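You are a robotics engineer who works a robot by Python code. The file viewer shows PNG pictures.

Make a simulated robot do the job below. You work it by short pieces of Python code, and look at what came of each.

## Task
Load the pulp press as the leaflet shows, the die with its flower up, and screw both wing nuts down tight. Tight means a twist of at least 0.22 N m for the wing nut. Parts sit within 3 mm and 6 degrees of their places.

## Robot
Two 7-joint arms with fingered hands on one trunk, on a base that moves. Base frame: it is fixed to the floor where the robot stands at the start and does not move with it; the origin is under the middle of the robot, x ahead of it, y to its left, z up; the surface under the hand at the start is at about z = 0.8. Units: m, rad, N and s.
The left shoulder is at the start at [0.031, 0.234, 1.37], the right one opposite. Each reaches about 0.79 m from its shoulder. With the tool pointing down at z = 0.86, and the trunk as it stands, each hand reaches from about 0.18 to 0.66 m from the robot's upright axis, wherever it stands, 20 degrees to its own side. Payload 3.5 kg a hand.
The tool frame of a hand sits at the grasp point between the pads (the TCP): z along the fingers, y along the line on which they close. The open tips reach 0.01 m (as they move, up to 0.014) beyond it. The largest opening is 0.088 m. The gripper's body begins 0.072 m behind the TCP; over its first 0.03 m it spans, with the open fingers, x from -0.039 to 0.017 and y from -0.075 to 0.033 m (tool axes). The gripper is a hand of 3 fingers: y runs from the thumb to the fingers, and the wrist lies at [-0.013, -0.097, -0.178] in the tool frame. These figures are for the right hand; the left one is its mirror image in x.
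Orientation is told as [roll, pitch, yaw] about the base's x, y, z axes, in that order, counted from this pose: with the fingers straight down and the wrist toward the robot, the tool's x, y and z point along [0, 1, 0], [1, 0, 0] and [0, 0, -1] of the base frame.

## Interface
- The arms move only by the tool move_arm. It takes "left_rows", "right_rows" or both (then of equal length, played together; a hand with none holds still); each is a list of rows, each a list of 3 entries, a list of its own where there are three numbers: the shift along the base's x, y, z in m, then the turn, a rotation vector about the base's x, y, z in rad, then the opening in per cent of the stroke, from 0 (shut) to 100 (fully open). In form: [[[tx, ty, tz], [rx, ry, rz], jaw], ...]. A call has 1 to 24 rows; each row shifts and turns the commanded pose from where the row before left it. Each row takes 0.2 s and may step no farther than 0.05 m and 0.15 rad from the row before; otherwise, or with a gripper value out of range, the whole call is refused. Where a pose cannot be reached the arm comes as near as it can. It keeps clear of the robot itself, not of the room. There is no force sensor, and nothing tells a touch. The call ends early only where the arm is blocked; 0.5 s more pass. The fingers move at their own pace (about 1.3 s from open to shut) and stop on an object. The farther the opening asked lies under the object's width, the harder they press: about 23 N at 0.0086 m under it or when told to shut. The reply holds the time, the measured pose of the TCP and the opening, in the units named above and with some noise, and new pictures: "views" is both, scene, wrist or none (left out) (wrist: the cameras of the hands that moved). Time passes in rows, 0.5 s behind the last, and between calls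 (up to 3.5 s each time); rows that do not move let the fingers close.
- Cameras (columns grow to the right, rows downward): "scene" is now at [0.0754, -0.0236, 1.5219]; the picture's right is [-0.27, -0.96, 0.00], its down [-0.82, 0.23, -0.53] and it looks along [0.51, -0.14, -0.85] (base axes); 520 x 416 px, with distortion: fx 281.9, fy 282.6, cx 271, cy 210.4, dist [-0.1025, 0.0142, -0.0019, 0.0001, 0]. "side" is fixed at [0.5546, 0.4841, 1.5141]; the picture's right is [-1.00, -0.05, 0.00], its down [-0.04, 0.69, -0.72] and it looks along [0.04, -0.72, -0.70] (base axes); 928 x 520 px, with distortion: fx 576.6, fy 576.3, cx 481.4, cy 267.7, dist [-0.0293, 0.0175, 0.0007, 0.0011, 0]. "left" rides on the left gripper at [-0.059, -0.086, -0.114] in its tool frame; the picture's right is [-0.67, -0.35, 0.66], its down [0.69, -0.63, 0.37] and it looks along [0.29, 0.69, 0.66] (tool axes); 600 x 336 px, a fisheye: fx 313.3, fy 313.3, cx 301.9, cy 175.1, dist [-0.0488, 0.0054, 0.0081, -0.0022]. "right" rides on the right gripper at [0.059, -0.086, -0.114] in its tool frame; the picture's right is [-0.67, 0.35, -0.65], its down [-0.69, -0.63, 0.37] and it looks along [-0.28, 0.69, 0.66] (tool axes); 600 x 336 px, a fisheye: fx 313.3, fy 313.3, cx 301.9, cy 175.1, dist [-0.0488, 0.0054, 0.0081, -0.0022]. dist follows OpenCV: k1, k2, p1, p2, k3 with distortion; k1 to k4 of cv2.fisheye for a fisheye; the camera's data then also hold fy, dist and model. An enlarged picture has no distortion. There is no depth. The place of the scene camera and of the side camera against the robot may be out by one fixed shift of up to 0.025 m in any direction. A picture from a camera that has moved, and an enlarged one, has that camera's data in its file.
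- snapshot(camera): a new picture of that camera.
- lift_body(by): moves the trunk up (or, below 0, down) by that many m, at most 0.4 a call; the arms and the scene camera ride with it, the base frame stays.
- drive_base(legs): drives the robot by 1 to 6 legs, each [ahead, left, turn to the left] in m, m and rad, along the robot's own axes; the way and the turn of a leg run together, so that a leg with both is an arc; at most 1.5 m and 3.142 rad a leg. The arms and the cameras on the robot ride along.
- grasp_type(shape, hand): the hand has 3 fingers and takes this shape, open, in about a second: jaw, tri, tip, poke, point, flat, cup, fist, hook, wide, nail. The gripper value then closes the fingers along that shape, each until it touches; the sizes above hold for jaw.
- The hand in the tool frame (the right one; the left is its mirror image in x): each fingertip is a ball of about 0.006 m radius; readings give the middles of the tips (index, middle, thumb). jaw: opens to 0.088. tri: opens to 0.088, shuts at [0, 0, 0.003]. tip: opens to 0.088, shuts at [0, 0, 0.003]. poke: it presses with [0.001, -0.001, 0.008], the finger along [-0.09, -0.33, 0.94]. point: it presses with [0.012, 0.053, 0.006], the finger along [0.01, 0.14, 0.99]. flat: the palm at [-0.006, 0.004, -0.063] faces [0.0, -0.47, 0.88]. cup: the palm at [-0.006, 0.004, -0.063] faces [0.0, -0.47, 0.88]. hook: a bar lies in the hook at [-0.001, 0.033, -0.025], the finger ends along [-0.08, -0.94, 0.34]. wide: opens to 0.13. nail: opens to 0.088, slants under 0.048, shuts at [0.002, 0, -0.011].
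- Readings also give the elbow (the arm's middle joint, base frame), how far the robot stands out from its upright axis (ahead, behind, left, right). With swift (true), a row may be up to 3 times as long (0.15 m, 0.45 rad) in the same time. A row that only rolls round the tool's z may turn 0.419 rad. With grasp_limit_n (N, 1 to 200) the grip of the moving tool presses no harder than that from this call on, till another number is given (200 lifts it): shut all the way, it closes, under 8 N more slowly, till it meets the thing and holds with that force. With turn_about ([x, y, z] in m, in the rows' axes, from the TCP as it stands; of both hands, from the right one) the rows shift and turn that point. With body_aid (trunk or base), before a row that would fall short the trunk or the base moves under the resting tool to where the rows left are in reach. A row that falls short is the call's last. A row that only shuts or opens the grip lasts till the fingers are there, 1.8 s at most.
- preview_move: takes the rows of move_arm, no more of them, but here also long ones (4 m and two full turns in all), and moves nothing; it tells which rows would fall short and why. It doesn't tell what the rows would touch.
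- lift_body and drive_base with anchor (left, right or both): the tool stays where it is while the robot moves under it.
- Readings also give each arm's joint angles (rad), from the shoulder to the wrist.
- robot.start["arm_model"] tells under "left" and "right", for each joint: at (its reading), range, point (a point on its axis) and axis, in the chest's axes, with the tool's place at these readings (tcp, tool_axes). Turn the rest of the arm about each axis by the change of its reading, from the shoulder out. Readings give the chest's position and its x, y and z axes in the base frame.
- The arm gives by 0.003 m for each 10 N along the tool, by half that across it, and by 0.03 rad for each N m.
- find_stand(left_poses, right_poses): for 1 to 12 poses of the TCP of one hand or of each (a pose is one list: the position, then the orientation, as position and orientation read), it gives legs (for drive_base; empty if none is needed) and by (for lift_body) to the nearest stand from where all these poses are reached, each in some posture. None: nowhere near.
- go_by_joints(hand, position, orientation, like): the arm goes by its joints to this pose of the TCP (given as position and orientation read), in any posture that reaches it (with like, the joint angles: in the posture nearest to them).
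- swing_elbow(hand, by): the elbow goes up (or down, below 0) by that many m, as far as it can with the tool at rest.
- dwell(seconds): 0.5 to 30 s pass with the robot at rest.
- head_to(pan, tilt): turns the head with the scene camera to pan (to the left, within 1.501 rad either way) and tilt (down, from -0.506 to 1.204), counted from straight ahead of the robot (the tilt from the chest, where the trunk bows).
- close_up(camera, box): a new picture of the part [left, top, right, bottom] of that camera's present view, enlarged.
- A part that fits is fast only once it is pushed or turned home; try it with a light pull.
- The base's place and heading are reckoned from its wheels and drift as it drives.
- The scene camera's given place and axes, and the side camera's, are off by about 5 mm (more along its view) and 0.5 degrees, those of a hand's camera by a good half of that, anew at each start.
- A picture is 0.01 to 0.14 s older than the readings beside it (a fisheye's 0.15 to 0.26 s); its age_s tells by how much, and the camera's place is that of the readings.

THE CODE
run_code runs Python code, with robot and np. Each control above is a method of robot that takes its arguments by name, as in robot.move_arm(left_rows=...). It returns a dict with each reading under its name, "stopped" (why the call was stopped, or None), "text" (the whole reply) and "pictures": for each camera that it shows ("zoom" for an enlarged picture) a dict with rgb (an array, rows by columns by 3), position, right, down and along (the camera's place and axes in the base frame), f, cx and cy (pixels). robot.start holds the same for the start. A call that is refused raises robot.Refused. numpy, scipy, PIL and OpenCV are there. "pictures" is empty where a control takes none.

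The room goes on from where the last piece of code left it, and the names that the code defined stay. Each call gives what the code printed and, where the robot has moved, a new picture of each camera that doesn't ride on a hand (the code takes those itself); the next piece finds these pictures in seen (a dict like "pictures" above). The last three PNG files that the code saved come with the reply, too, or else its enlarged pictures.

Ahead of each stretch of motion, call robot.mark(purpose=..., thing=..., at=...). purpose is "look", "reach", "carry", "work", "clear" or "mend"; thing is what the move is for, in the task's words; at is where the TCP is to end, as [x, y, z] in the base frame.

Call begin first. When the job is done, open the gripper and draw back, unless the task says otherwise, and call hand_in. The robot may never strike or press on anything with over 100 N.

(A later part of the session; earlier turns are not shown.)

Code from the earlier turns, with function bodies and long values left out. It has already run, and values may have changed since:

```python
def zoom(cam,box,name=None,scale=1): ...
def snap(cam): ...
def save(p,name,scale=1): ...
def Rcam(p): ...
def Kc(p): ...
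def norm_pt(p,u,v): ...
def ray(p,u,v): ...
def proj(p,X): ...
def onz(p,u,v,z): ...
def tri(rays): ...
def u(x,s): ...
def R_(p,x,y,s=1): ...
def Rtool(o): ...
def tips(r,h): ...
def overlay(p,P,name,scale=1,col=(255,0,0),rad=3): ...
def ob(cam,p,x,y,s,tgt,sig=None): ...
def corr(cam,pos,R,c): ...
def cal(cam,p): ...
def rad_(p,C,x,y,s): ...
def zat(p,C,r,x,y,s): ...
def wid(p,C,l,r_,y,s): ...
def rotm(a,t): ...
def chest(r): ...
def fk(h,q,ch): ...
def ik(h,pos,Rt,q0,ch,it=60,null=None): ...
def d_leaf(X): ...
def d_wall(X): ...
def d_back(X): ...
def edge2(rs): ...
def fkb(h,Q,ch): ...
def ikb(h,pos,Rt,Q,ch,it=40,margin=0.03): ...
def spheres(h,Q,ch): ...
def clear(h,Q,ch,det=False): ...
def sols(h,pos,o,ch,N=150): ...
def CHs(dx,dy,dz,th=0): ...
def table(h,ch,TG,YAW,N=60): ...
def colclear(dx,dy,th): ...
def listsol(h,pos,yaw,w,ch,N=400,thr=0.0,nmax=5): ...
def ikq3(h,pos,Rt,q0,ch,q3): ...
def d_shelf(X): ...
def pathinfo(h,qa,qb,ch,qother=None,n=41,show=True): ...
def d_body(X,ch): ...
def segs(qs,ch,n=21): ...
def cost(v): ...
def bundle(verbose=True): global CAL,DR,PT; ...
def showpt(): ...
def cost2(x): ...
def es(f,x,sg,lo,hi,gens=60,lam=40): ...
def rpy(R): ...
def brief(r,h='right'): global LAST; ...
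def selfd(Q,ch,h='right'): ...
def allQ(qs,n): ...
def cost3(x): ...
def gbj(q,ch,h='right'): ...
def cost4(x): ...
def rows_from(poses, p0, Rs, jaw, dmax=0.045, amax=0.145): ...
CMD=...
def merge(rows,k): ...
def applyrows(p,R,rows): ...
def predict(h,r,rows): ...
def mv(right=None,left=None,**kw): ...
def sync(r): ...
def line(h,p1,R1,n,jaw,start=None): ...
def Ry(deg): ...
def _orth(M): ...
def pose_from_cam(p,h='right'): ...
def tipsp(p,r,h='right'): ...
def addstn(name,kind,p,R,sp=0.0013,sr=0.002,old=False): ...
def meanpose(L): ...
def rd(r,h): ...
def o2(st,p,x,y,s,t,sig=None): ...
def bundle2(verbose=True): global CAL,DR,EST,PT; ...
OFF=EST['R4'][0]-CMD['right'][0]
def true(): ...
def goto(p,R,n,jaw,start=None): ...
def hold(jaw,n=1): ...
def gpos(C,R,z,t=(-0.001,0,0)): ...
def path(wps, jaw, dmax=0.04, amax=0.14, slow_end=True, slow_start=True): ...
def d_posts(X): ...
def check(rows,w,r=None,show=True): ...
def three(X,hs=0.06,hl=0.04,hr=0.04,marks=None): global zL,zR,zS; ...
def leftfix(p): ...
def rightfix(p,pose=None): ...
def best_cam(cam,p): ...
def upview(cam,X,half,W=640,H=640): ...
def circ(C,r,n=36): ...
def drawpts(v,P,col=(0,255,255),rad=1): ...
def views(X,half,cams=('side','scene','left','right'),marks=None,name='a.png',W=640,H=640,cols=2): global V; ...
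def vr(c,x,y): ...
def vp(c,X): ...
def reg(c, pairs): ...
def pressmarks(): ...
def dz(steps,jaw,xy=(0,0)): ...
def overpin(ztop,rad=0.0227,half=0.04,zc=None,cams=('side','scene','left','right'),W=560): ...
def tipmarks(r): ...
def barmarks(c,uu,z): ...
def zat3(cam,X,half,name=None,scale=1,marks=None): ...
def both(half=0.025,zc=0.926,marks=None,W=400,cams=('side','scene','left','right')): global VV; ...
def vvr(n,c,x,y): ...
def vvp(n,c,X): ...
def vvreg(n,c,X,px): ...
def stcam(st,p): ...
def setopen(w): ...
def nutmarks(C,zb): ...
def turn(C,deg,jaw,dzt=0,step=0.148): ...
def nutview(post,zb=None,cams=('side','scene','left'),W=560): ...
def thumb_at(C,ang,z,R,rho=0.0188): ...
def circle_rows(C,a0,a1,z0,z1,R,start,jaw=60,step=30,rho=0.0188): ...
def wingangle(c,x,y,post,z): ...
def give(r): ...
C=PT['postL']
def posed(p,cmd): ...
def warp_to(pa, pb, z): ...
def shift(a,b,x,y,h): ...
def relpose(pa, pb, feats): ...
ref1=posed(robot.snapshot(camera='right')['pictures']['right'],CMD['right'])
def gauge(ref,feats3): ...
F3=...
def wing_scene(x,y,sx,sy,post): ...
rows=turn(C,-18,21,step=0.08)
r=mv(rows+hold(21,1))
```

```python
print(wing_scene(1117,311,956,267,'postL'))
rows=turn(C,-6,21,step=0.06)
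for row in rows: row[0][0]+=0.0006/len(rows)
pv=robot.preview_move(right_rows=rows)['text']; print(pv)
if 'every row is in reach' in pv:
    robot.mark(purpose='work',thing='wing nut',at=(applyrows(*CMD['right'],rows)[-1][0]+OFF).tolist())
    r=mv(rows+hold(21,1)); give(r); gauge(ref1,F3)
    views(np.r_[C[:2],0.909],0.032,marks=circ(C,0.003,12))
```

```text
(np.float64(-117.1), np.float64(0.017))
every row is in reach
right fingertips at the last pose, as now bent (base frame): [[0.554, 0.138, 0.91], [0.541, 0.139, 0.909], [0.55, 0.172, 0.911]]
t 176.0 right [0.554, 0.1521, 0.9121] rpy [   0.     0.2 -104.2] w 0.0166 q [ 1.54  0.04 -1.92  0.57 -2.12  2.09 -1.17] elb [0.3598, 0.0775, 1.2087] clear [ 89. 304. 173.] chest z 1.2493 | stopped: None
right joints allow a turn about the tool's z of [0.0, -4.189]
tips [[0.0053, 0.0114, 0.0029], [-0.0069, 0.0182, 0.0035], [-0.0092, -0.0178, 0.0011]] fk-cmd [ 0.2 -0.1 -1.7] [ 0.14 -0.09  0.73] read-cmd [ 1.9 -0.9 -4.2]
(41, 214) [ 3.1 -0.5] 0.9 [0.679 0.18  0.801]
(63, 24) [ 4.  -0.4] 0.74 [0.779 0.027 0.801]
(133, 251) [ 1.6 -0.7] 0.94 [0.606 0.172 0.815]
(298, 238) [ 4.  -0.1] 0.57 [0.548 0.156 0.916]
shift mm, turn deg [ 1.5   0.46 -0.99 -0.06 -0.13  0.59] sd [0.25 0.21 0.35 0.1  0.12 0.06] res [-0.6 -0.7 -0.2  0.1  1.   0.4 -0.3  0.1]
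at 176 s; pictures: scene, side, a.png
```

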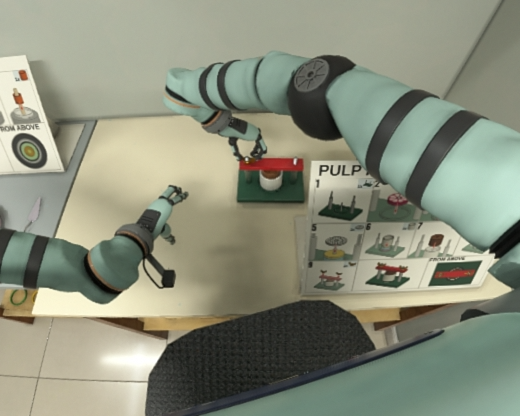

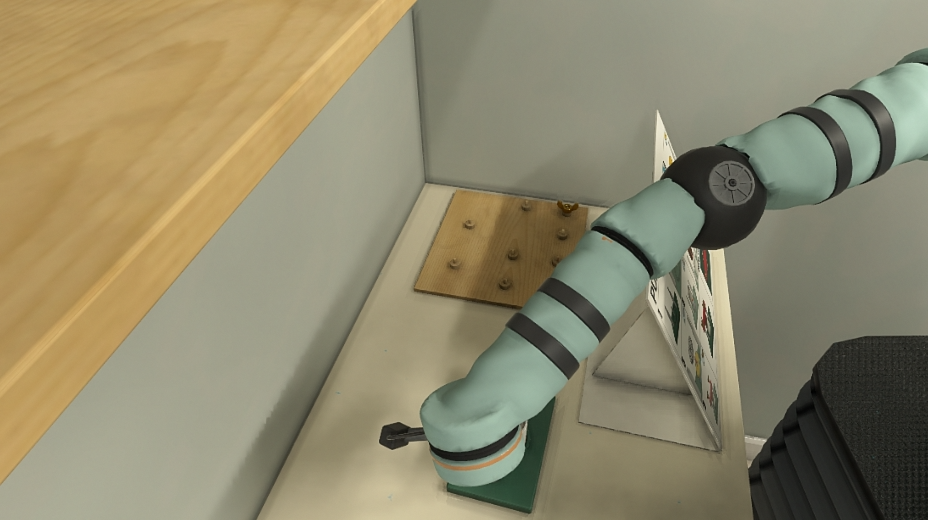

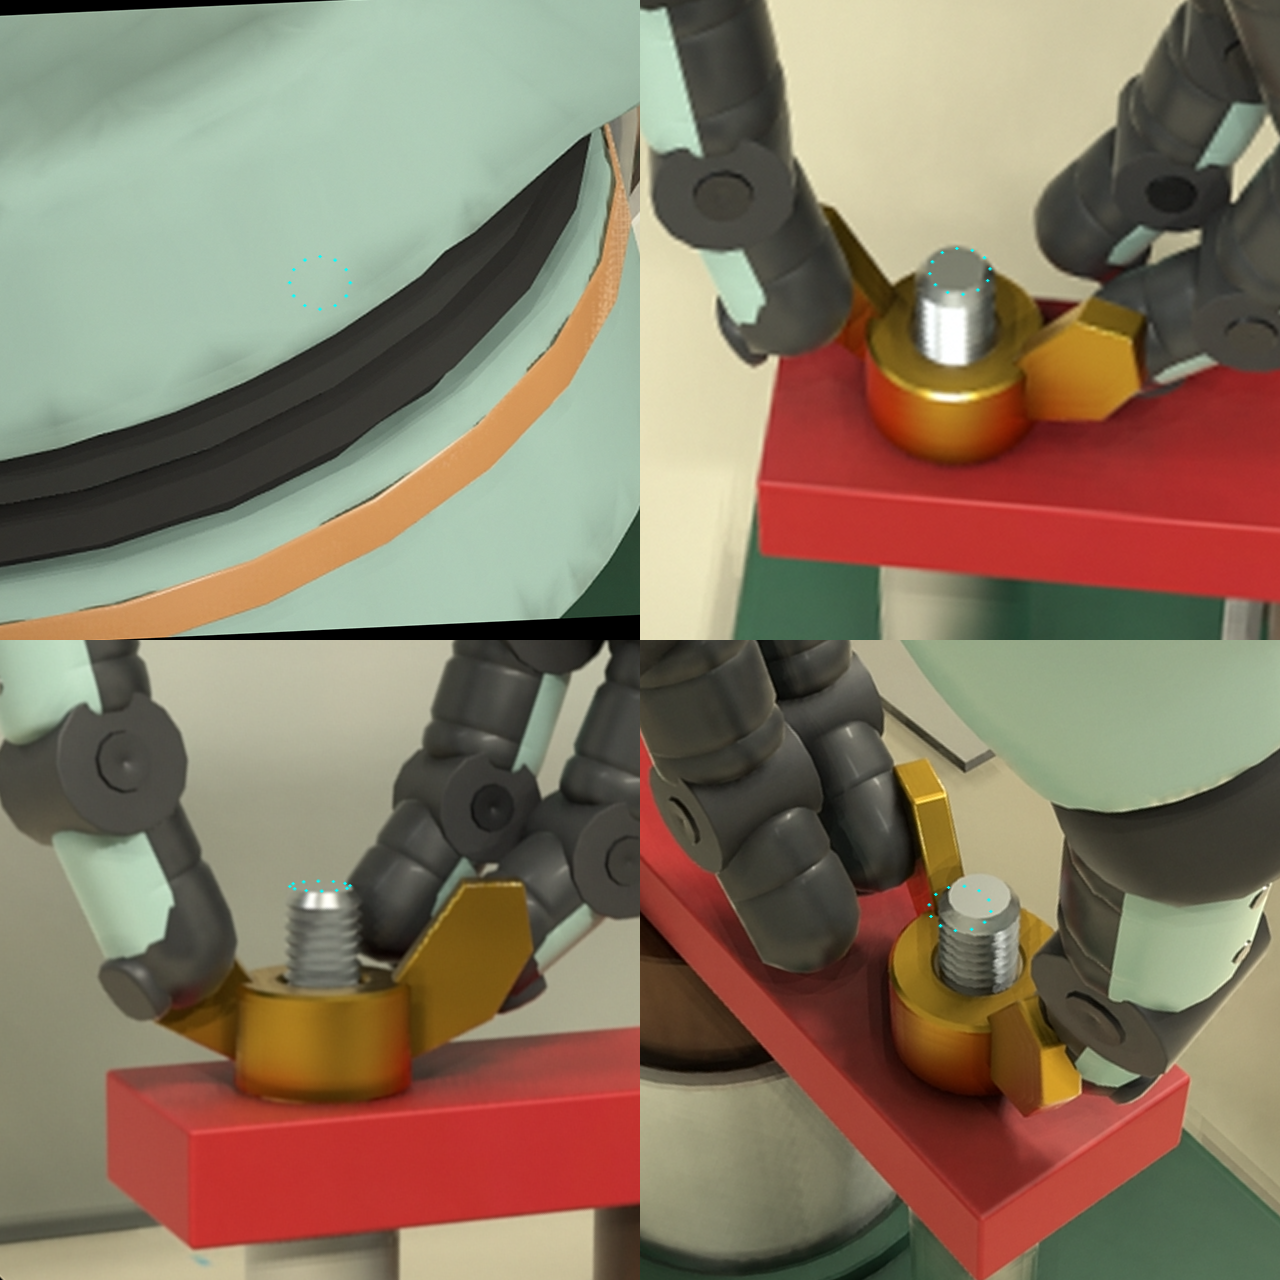

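```python
print(wing_scene(1112,317,956,267,'postL'))
wps=[(gpos(C,Ry(-90),0.915,(-0.005,0,0)),-90),(gpos(C,Ry(-77),0.9165,(-0.0045,0,0)),-77),(gpos(C,Ry(-73),0.932,(-0.0045,0,0)),-73),(np.array([0.548,0.14,0.962]),-74)]
rows=path(wps,21,slow_start=False,slow_end=False,amax=0.13)
P_=applyrows(*CMD['right'],rows)
for row,(p,R) in zip(rows,P_):
    yw=np.degrees(np.arctan2(R[1,1],R[0,1])); row[2]=21 if yw<-84 else 36
    print((p+OFF).round(4),round(yw,1),row[2])
Q=check(rows,0.03,show=False)
robot.mark(purpose='clear',thing='wing nut',at=[0.548,0.14,0.962])
r=mv(rows); give(r)
views(np.r_[C[:2],0.909],0.032,marks=circ(C,0.003,12))
```

```text
(np.float64(-120.1), np.float64(0.0168))
[0.552  0.1542 0.915 ] -98.6 21
[0.5517 0.1547 0.915 ] -92.2 21
[0.5514 0.1553 0.9152] -85.8 21
[0.551  0.1558 0.9161] -79.4 36
[0.5509 0.1562 0.9323] -73.0 36
[0.548 0.14  0.962] -74.0 36
6 rows; min leaf/wall/back [ 95. 304. 184.] post 6 left 111 end q [ 1.71  0.35 -1.91  1.25 -2.22  1.87 -1.16]
t 177.7 right [0.5476, 0.1387, 0.9604] rpy [  0.4   0.1 -73.3] w 0.0326 q [ 1.71  0.35 -1.9   1.27 -2.23  1.88 -1.15] elb [0.3895, 0.0057, 1.2802] clear [128. 305. 231.] chest z 1.2469 | stopped: None
right joints allow a turn about the tool's z of [1.047, -2.094]
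tips [[0.005, 0.0213, 0.0028], [-0.0094, 0.0219, 0.0028], [0.0001, -0.0236, 0.0029]] fk-cmd [-1.4  0.  -2.2] [ 0.16 -0.38  0.7 ] read-cmd [-0.2 -0.7 -2.9]
at 178 s; pictures: scene, side, a.png
```

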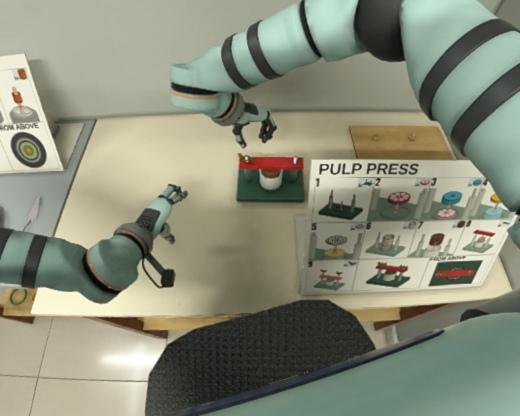

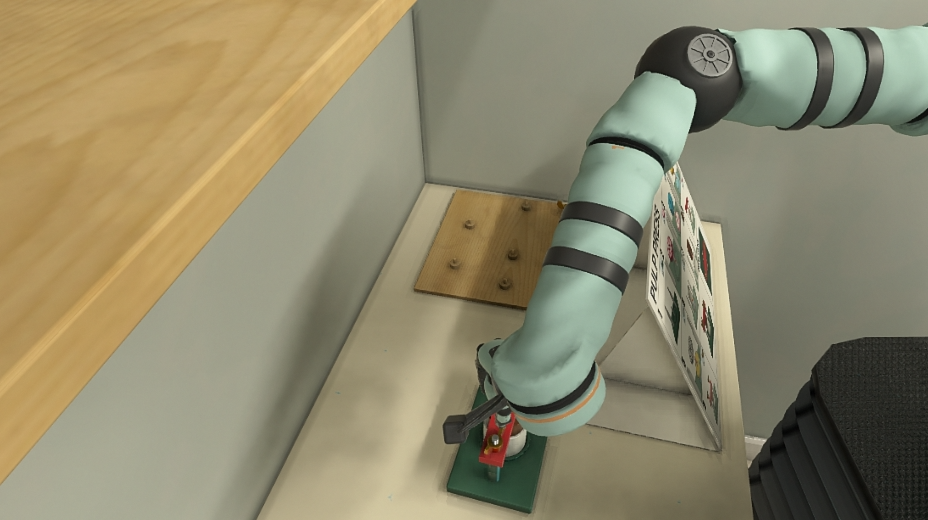

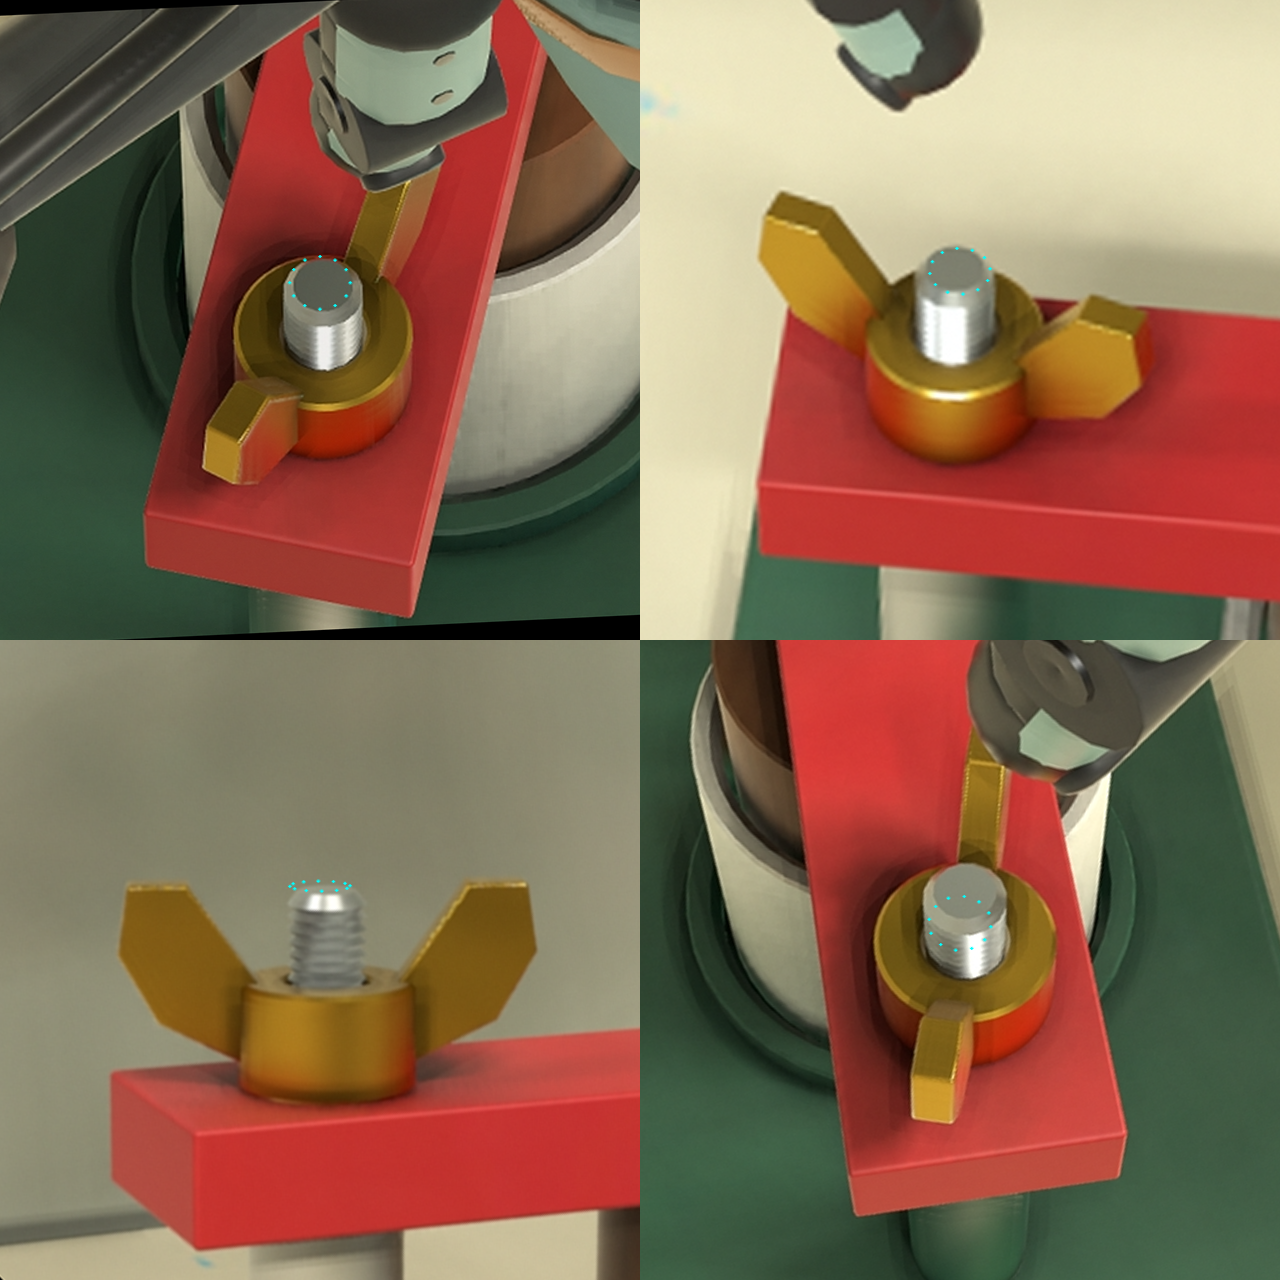

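```python
r=robot.dwell(seconds=0.5); LAST=r; give(r); print(np.degrees(r['right_orientation']))
N=PT['nut2']; print(N,PT['nut1'] if 'nut1' in PT else None)
YN=-120; G=gpos(N,Ry(YN),0.8272,(-0.0015,-0.0005,0)); print(G)
wps=[(np.array([0.535,0.03,0.985]),-82),(np.array([0.49,-0.2,0.96]),-105),(G+[0.004,0.03,0.075],-118),(G+[0,0.009,0.05],YN),(G+[0,0.003,0.024],YN)]
rows=path(wps,28,dmax=0.047,slow_start=False); Q=check(rows,0.028)
```

```text
tips [[0.005, 0.0213, 0.0028], [-0.0094, 0.0219, 0.0028], [0.0001, -0.0236, 0.0029]] fk-cmd [-2.  -0.4 -2.1] [ 0.07 -0.15  0.06] read-cmd [ 0.3 -2.1 -2.9]
[  0.1146   0.     -74.0834]
[ 0.425 -0.393  0.829] [ 0.5034 -0.4074  0.8289]
[ 0.4261 -0.3942  0.8272]
0 [0.542 0.096 0.976] [ 1.73  0.49 -1.91  1.4  -2.23  1.89 -1.11] [115. 306. 220.] post 56 left 181
1 [0.536 0.051 0.983] [ 1.74  0.63 -1.92  1.52 -2.23  1.89 -1.07] [ 97. 306. 213.] post 57 left 217
2 [0.529 0.005 0.984] [ 1.72  0.75 -1.94  1.6  -2.24  1.88 -1.04] [ 88. 280. 204.] post 61 left 248
3 [ 0.522 -0.04   0.981] [ 1.7   0.86 -1.96  1.65 -2.25  1.86 -1.01] [ 90. 246. 196.] post 81 left 280
4 [ 0.514 -0.085  0.976] [ 1.68  0.96 -1.99  1.68 -2.26  1.84 -1.  ] [ 93. 214. 189.] post 115 left 314
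5 [ 0.505 -0.13   0.97 ] [ 1.65  1.06 -2.01  1.69 -2.26  1.81 -0.99] [ 95. 185. 184.] post 154 left 349
6 [ 0.495 -0.174  0.964] [ 1.62  1.15 -2.02  1.68 -2.27  1.77 -0.99] [ 97. 158. 180.] post 190 left 374
7 [ 0.483 -0.218  0.956] [ 1.58  1.23 -2.04  1.66 -2.26  1.73 -1.  ] [ 97. 136. 178.] post 221 left 374
8 [ 0.468 -0.26   0.945] [ 1.53  1.31 -2.05  1.64 -2.26  1.67 -1.01] [ 92. 115. 182.] post 249 left 375
9 [ 0.452 -0.301  0.932] [ 1.47  1.37 -2.05  1.59 -2.25  1.6  -1.02] [ 86.  98. 187.] post 276 left 375
10 [ 0.436 -0.341  0.916] [ 1.39  1.4  -2.05  1.52 -2.21  1.52 -1.03] [ 76.  59. 192.] post 302 left 375
11 [ 0.426 -0.376  0.892] [ 1.29  1.38 -2.03  1.38 -2.14  1.44 -1.04] [ 63.  25. 192.] post 324 left 376
12 [ 0.424 -0.389  0.87 ] [ 1.22  1.34 -2.01  1.29 -2.1   1.38 -1.04] [ 51.  12. 190.] post 328 left 376
13 [ 0.424 -0.392  0.857] [ 1.18  1.31 -2.    1.24 -2.08  1.35 -1.04] [ 46.   9. 190.] post 326 left 376
14 [ 0.424 -0.392  0.85 ] [ 1.17  1.29 -2.    1.22 -2.07  1.34 -1.04] [ 42.   9. 190.] post 325 left 377
at 178 s; pictures: scene, side
```

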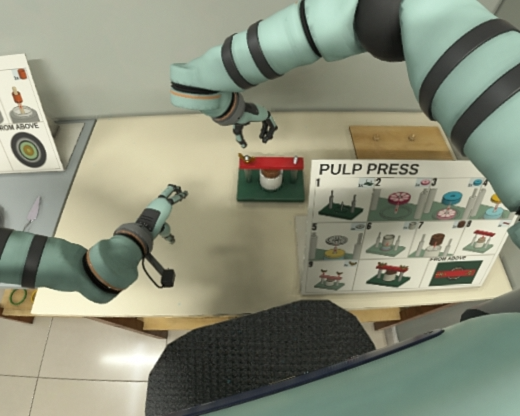

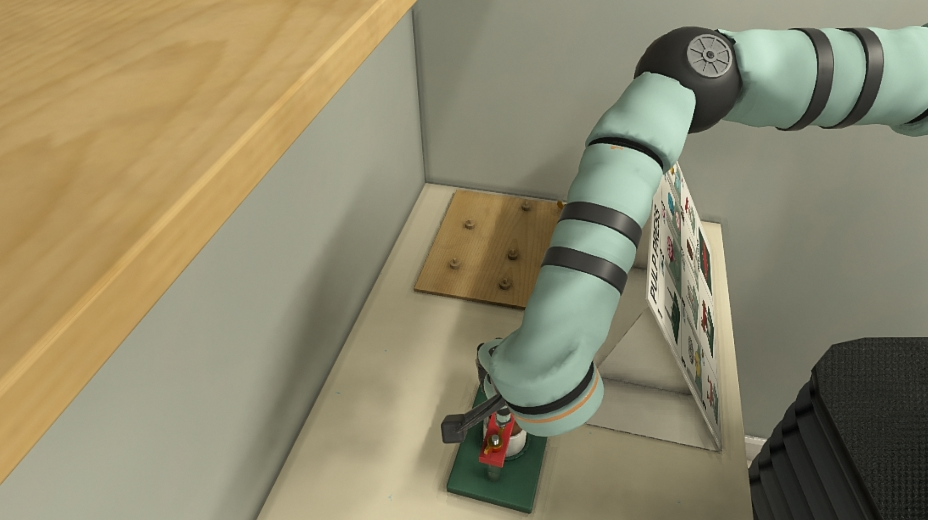

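```python
robot.mark(purpose='reach',thing='second wing nut',at=G.tolist())
r=mv(rows+hold(28,1),grasp_limit_n=12); give(r)
views(np.r_[N[:2],0.832],0.04,cams=('side','right'),marks=np.vstack([circ(N,0.00885,24),tipmarks(r)]))
```

```text
t 182.4 right [0.4283, -0.392, 0.848] rpy [   0.2   -0.1 -119.6] w 0.0244 q [ 1.18  1.29 -2.01  1.23 -2.08  1.35 -1.03] elb [0.2702, -0.2763, 1.2399] clear [ 44.  11. 187.] chest z 1.2449 | stopped: None
right joints allow a turn about the tool's z of [0.873, -3.142]
tips [[0.0052, 0.0181, 0.0029], [-0.0093, 0.0182, 0.0025], [0.0009, -0.0191, 0.0031]] fk-cmd [ 1.5  1.4 -2.2] [-0.11 -0.2   0.35] read-cmd [ 2.4 -0.2 -4.5]
at 182 s; pictures: scene, side, a.png
```

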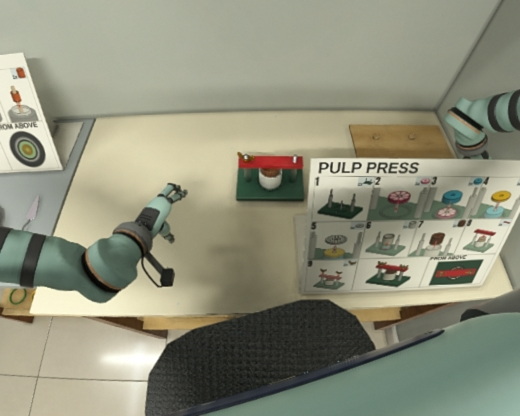

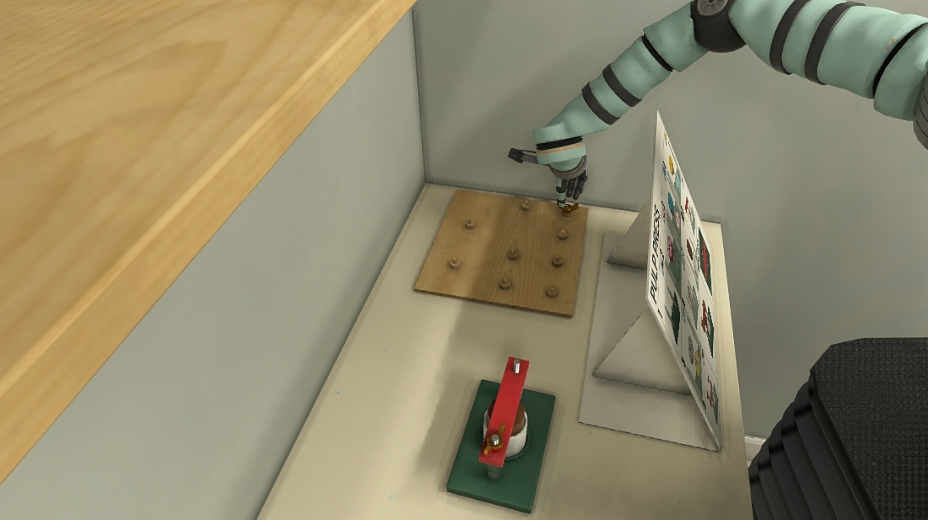

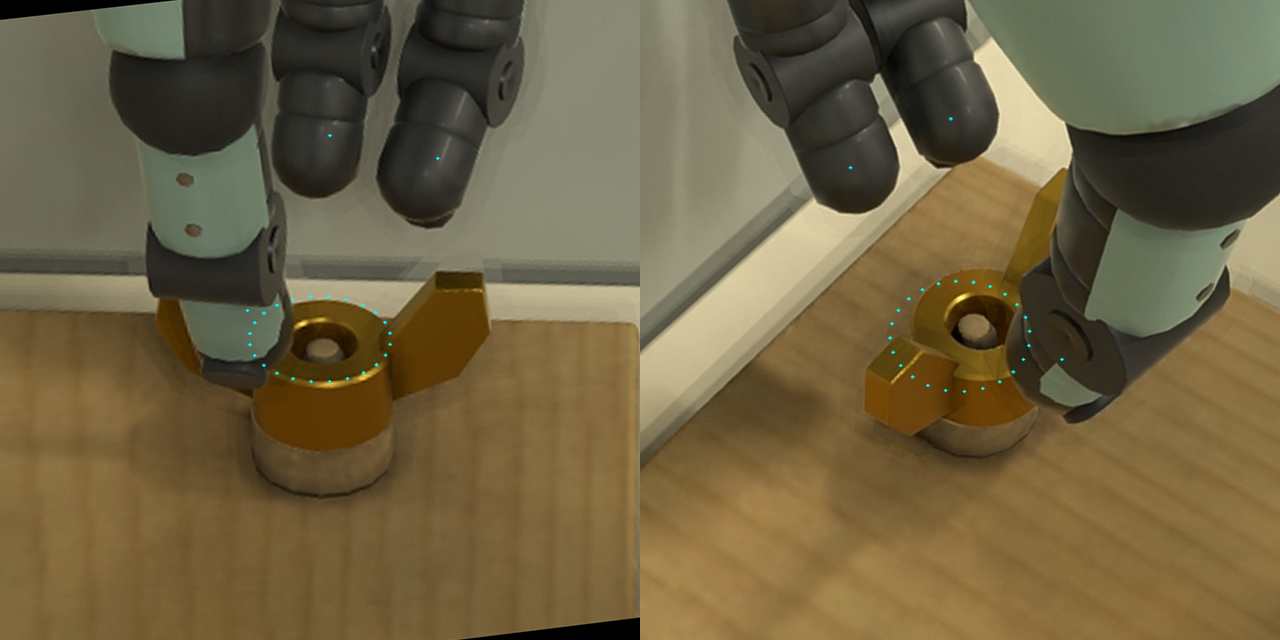

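```python
G2=G+[-0.0021,0.0012,0.001]
d_=G2-true(); rows=[[[d_[0]*0.7,d_[1]*0.4,-0.011],[0,0,0],28],[[d_[0]*0.3,d_[1]*0.4,-0.008],[0,0,0],28],[[0,d_[1]*0.2,d_[2]+0.019],[0,0,0],28]]
check(rows,0.028,show=False)
robot.mark(purpose='reach',thing='second wing nut',at=G2.tolist())
r=mv(rows+hold(28,1)); give(r)
views(np.r_[N[:2],0.832],0.04,cams=('side','right'),marks=np.vstack([circ(N+G2-G,0.00885,24),tipmarks(r)]))
```

```text
3 rows; min leaf/wall/back [ 30.   9. 188.] post 318 left 377 end q [ 1.12  1.24 -1.99  1.16 -2.06  1.3  -1.02]
t 183.3 right [0.4255, -0.3943, 0.8259] rpy [   0.1    0.1 -119.7] w 0.0244 q [ 1.12  1.25 -1.99  1.17 -2.06  1.3  -1.02] elb [0.2709, -0.2716, 1.2223] clear [ 31.   9. 189.] chest z 1.2449 | stopped: None
right joints allow a turn about the tool's z of [0.698, -1.222]
tips [[0.0052, 0.0181, 0.0029], [-0.0093, 0.0182, 0.0025], [0.0009, -0.0191, 0.0031]] fk-cmd [ 1.1  1.6 -1.6] [ 0.03 -0.16  0.35] read-cmd [ 1.7 -0.7 -3.6]
at 183 s; pictures: scene, side, a.png
```

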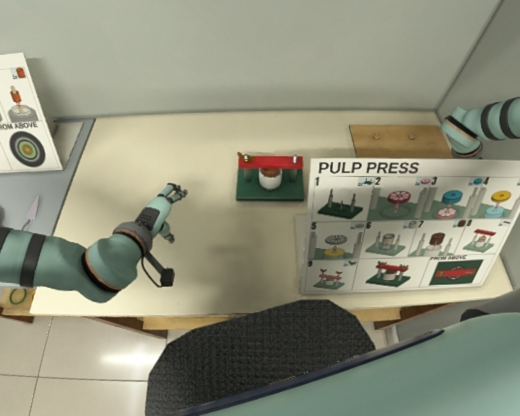

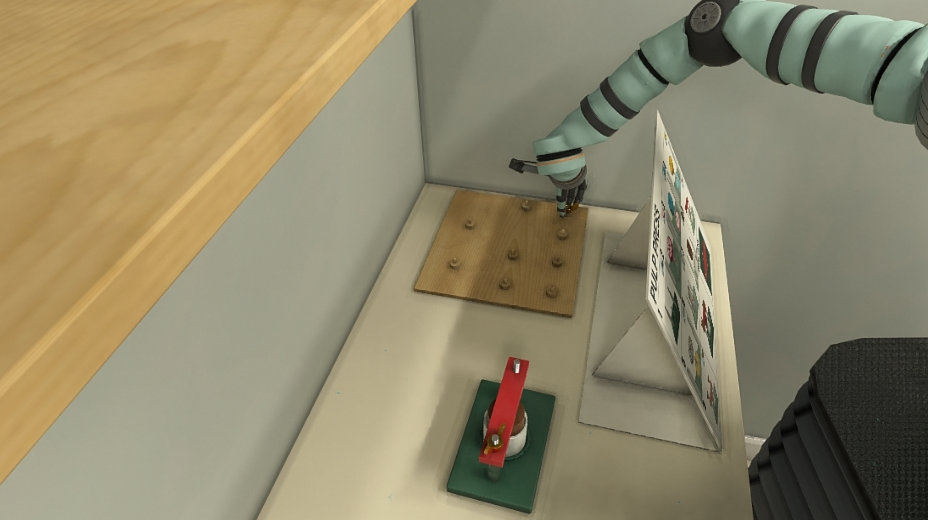

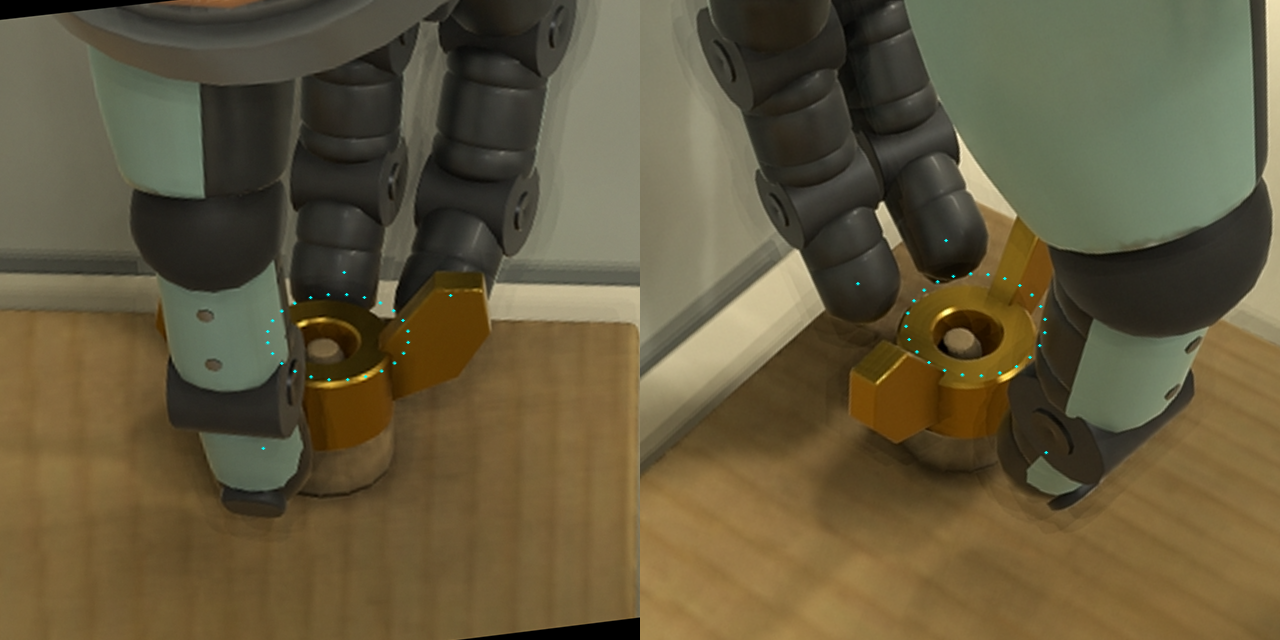

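```python
r=mv([[[0.0008,-0.0003,-0.0003],[0,0,0],18],[[0,0,0],[0,0,0],0]],grasp_limit_n=12); give(r)
views(np.r_[N[:2],0.832],0.04,cams=('side','right'),marks=np.vstack([circ(N+G2-G+[0.0008,-0.0003,-0.0003],0.00885,24),tipmarks(r)]))
```

```text
t 184.8 right [0.4278, -0.3935, 0.8257] rpy [   0.3    0.  -119.5] w 0.0148 q [ 1.12  1.24 -1.99  1.16 -2.06  1.3  -1.02] elb [0.2716, -0.2717, 1.2232] clear [ 31.   8. 188.] chest z 1.2449 | stopped: None
right joints allow a turn about the tool's z of [0.698, -1.222]
tips [[0.0053, 0.0114, 0.0034], [-0.0091, 0.0128, 0.003], [0.0005, -0.0096, 0.0009]] fk-cmd [ 1.7  0.9 -1.1] [-0.14 -0.23  0.36] read-cmd [ 3.2  0.4 -3.5]
at 185 s; pictures: scene, side, a.png
```

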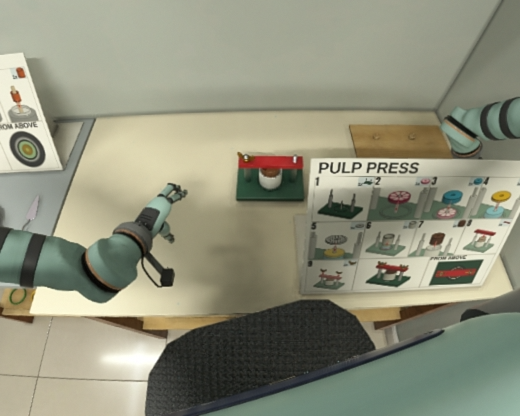

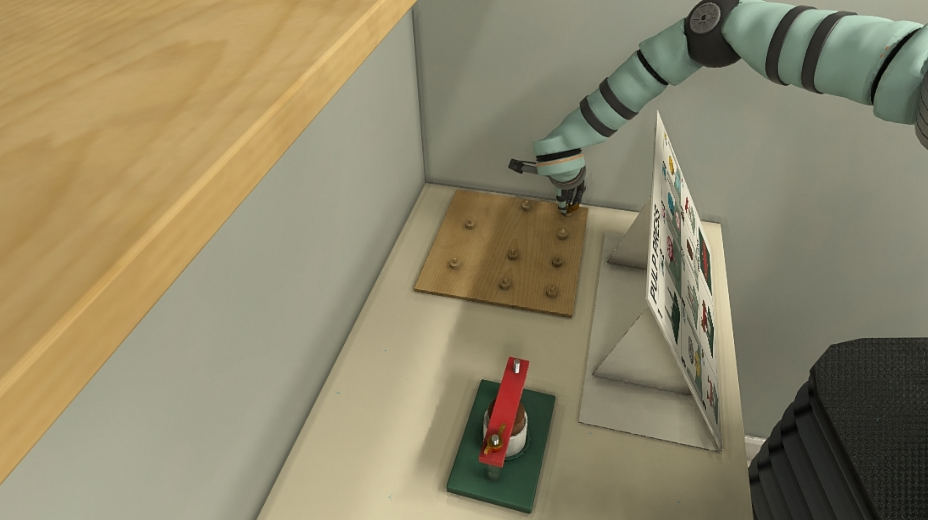

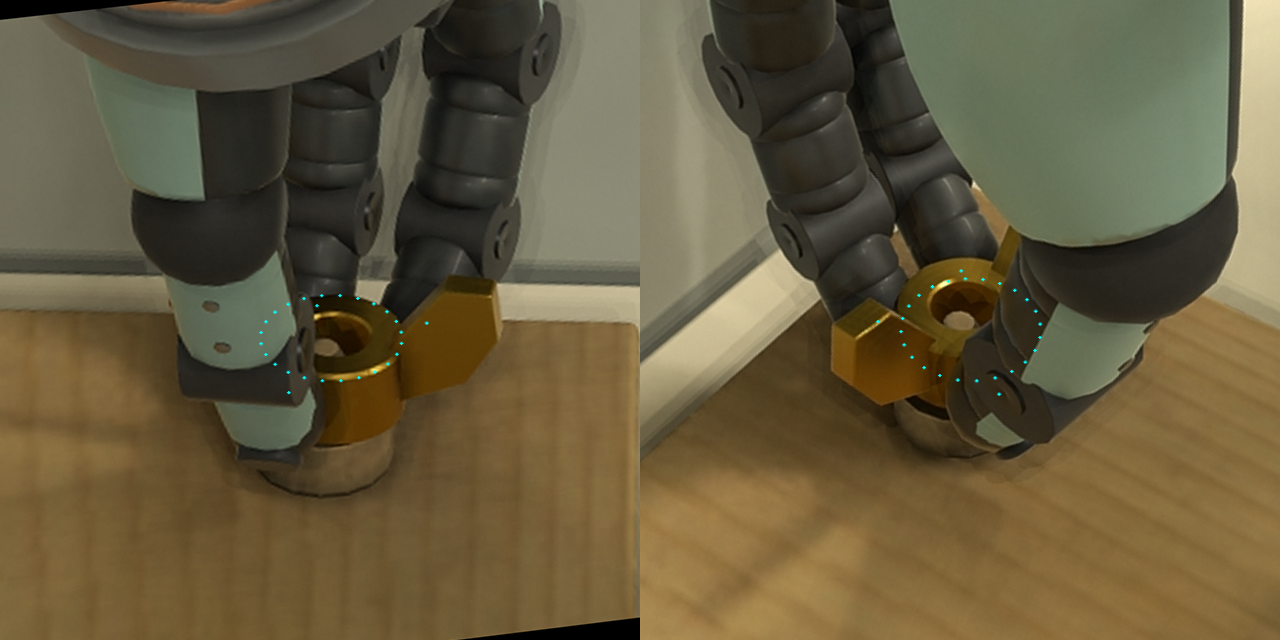

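```python
P=PT['postR']; nutview('postR'); print(P)
```

```text
[0.5231 0.0465 0.9166]
at 185 s; pictures: a.png
```

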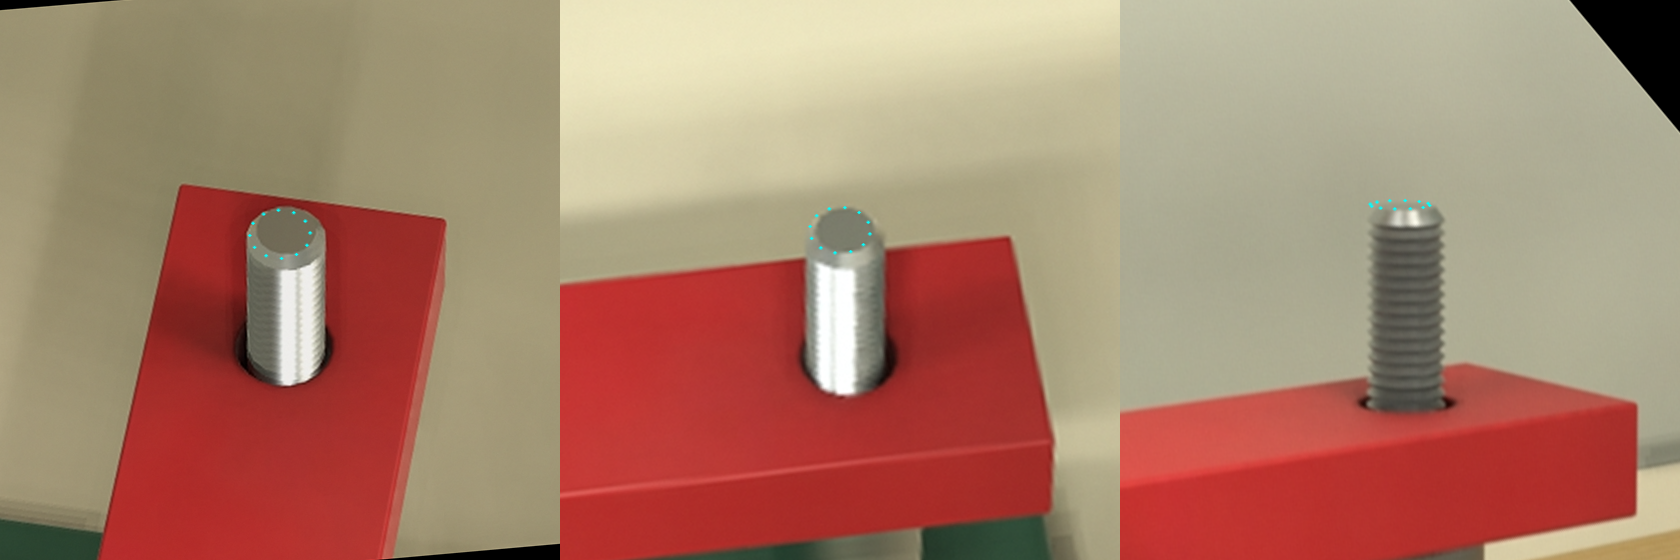

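```python
e=tri([vr('side',286,232),vr('scene',845,230),vr('left',1406,208)]); print(e)
PT['postR']=np.r_[e[0][:2],0.9166]; C=PT['postR']
YH=-48
H=gpos(C,Ry(YH),0.933,(-0.001,0.001,0))
T=true()
lift=[[[0,0,0.005],[0,0,0],0],[[0,0,0.008],[0,0,0],0],[[0,0.001,0.012],[0,0,0],0]]
sv=CMD['right']; CMD['right']=applyrows(*sv,lift)[-1]
rows=path([(T+[0.004,0.02,0.06],-119),(np.array([0.48,-0.22,0.955]),-100),(np.array([0.522,-0.03,0.972]),-66),(H+[0,-0.008,0.022],-50),(H,YH)],0,dmax=0.045,slow_start=False)
CMD['right']=applyrows(*CMD['right'],rows)[-1]
down=[[[0,0,-0.0255],[0,0,0],0]]; CMD['right']=applyrows(*CMD['right'],down)[-1]; tr=turn(C,-130,0)
CMD['right']=sv
print(len(lift+rows)); Q=check(lift+rows+down+tr,0.012)
```

```text
(array([0.5227, 0.0461, 0.9164]), array([0.0002, 0.0003, 0.0002]))
17
0 [ 0.426 -0.393  0.833] [ 1.14  1.26 -1.99  1.18 -2.07  1.31 -1.02] [ 34.  13. 188.] post 319 left 377
1 [ 0.426 -0.393  0.841] [ 1.16  1.28 -2.    1.2  -2.07  1.32 -1.03] [ 38.  13. 188.] post 321 left 377
2 [ 0.426 -0.392  0.853] [ 1.19  1.3  -2.01  1.24 -2.09  1.35 -1.03] [ 45.  14. 188.] post 324 left 376
3 [ 0.431 -0.371  0.89 ] [ 1.31  1.38 -2.04  1.4  -2.15  1.44 -1.03] [ 64.  35. 189.] post 318 left 376
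4 [ 0.442 -0.337  0.914] [ 1.41  1.4  -2.06  1.54 -2.23  1.51 -1.03] [ 76.  70. 190.] post 296 left 375
5 [ 0.455 -0.3    0.931] [ 1.49  1.38 -2.07  1.63 -2.28  1.58 -1.03] [ 85.  96. 189.] post 274 left 375
6 [ 0.469 -0.261  0.945] [ 1.55  1.33 -2.07  1.69 -2.3   1.64 -1.03] [ 87. 109. 188.] post 250 left 374
7 [ 0.481 -0.221  0.955] [ 1.6   1.27 -2.06  1.73 -2.32  1.69 -1.02] [ 88. 127. 189.] post 219 left 374
8 [ 0.493 -0.179  0.961] [ 1.63  1.2  -2.05  1.77 -2.35  1.71 -1.03] [ 85. 146. 197.] post 189 left 374
9 [ 0.504 -0.137  0.966] [ 1.66  1.12 -2.04  1.79 -2.36  1.72 -1.05] [ 82. 169. 205.] post 160 left 349
10 [ 0.514 -0.095  0.969] [ 1.69  1.03 -2.02  1.8  -2.38  1.72 -1.07] [ 78. 194. 214.] post 128 left 316
11 [ 0.521 -0.054  0.972] [ 1.71  0.94 -2.01  1.8  -2.39  1.71 -1.1 ] [ 72. 219. 228.] post 93 left 284
12 [ 0.524 -0.016  0.972] [ 1.73  0.87 -2.    1.81 -2.42  1.69 -1.13] [ 62. 240. 235.] post 64 left 246
13 [0.524 0.023 0.964] [ 1.72  0.79 -1.98  1.81 -2.45  1.67 -1.14] [ 50. 265. 238.] post 40 left 205
14 [0.524 0.043 0.951] [ 1.71  0.74 -1.99  1.8  -2.49  1.62 -1.16] [ 43. 277. 240.] post 24 left 179
15 [0.524 0.047 0.94 ] [ 1.68  0.72 -1.99  1.78 -2.51  1.6  -1.15] [ 41. 282. 240.] post 12 left 170
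16 [0.524 0.048 0.933] [ 1.67  0.71 -1.99  1.77 -2.52  1.6  -1.14] [ 40. 283. 240.] post 6 left 167
17 [0.524 0.048 0.908] [ 1.62  0.67 -2.    1.73 -2.55  1.57 -1.12] [ 29. 289. 240.] post -4 left 156
18 [0.524 0.048 0.908] [ 1.61  0.64 -1.98  1.67 -2.49  1.64 -1.08] [ 39. 297. 242.] post -4 left 161
19 [0.525 0.048 0.908] [ 1.6   0.61 -1.96  1.6  -2.44  1.71 -1.05] [ 49. 303. 245.] post -4 left 169
20 [0.525 0.048 0.908] [ 1.59  0.59 -1.94  1.54 -2.38  1.77 -1.01] [ 57. 303. 239.] post -4 left 169
21 [0.525 0.048 0.908] [ 1.57  0.56 -1.92  1.46 -2.33  1.83 -0.98] [ 66. 303. 224.] post -4 left 169
22 [0.525 0.047 0.908] [ 1.56  0.54 -1.9   1.39 -2.29  1.88 -0.95] [ 74. 303. 209.] post -4 left 172
23 [0.525 0.047 0.908] [ 1.55  0.52 -1.88  1.31 -2.24  1.94 -0.91] [ 80. 302. 195.] post -5 left 177
24 [0.525 0.047 0.908] [ 1.53  0.5  -1.86  1.23 -2.2   1.99 -0.88] [ 86. 302. 183.] post -5 left 185
25 [0.525 0.047 0.908] [ 1.52  0.48 -1.84  1.16 -2.16  2.03 -0.84] [ 91. 302. 171.] post -5 left 192
26 [0.526 0.047 0.908] [ 1.5   0.46 -1.82  1.08 -2.13  2.08 -0.8 ] [ 95. 302. 161.] post -5 left 198
27 [0.526 0.047 0.908] [ 1.48  0.45 -1.8   1.   -2.09  2.12 -0.76] [ 98. 302. 153.] post -5 left 205
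28 [0.526 0.046 0.908] [ 1.46  0.44 -1.77  0.93 -2.06  2.15 -0.7 ] [ 96. 302. 147.] post -6 left 213
29 [0.526 0.046 0.908] [ 1.44  0.44 -1.74  0.87 -2.03  2.18 -0.64] [ 92. 302. 143.] post -6 left 221
30 [0.526 0.046 0.908] [ 1.42  0.44 -1.71  0.82 -2.    2.2  -0.57] [ 88. 302. 141.] post -6 left 230
31 [0.525 0.046 0.908] [ 1.4   0.44 -1.67  0.77 -1.98  2.22 -0.49] [ 85. 302. 141.] post -6 left 239
32 [0.525 0.046 0.908] [ 1.38  0.45 -1.62  0.75 -1.95  2.21 -0.39] [ 80. 301. 144.] post -6 left 244
33 [0.525 0.045 0.908] [ 1.35  0.47 -1.56  0.74 -1.92  2.2  -0.27] [ 76. 301. 139.] post -6 left 247
at 185 s; pictures: none, as the robot has not moved
```

```python
robot.mark(purpose='carry',thing='second wing nut',at=H.tolist())
r=mv(lift+rows+hold(0,1)); give(r)
views(np.r_[C[:2],0.924],0.032,marks=np.vstack([circ(C,0.003,12),nutmarks(C,0.9258)]))
```

```text
t 189.4 right [0.5234, 0.0461, 0.9314] rpy [  0.1   0.2 -47.7] w 0.0136 q [ 1.67  0.71 -2.    1.78 -2.52  1.59 -1.14] elb [0.3799, -0.1029, 1.2966] clear [ 38. 283. 242.] chest z 1.2444 | stopped: None
right joints allow a turn about the tool's z of [4.887, -4.189]
tips [[0.0053, 0.0114, 0.0034], [-0.0082, 0.0128, 0.0034], [0.0009, -0.0102, 0.0012]] fk-cmd [-0.9 -0.6 -1.6] [ 0.11 -0.05  0.31] read-cmd [ 0.8 -0.8 -2.9]
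at 189 s; pictures: scene, side, a.png
```

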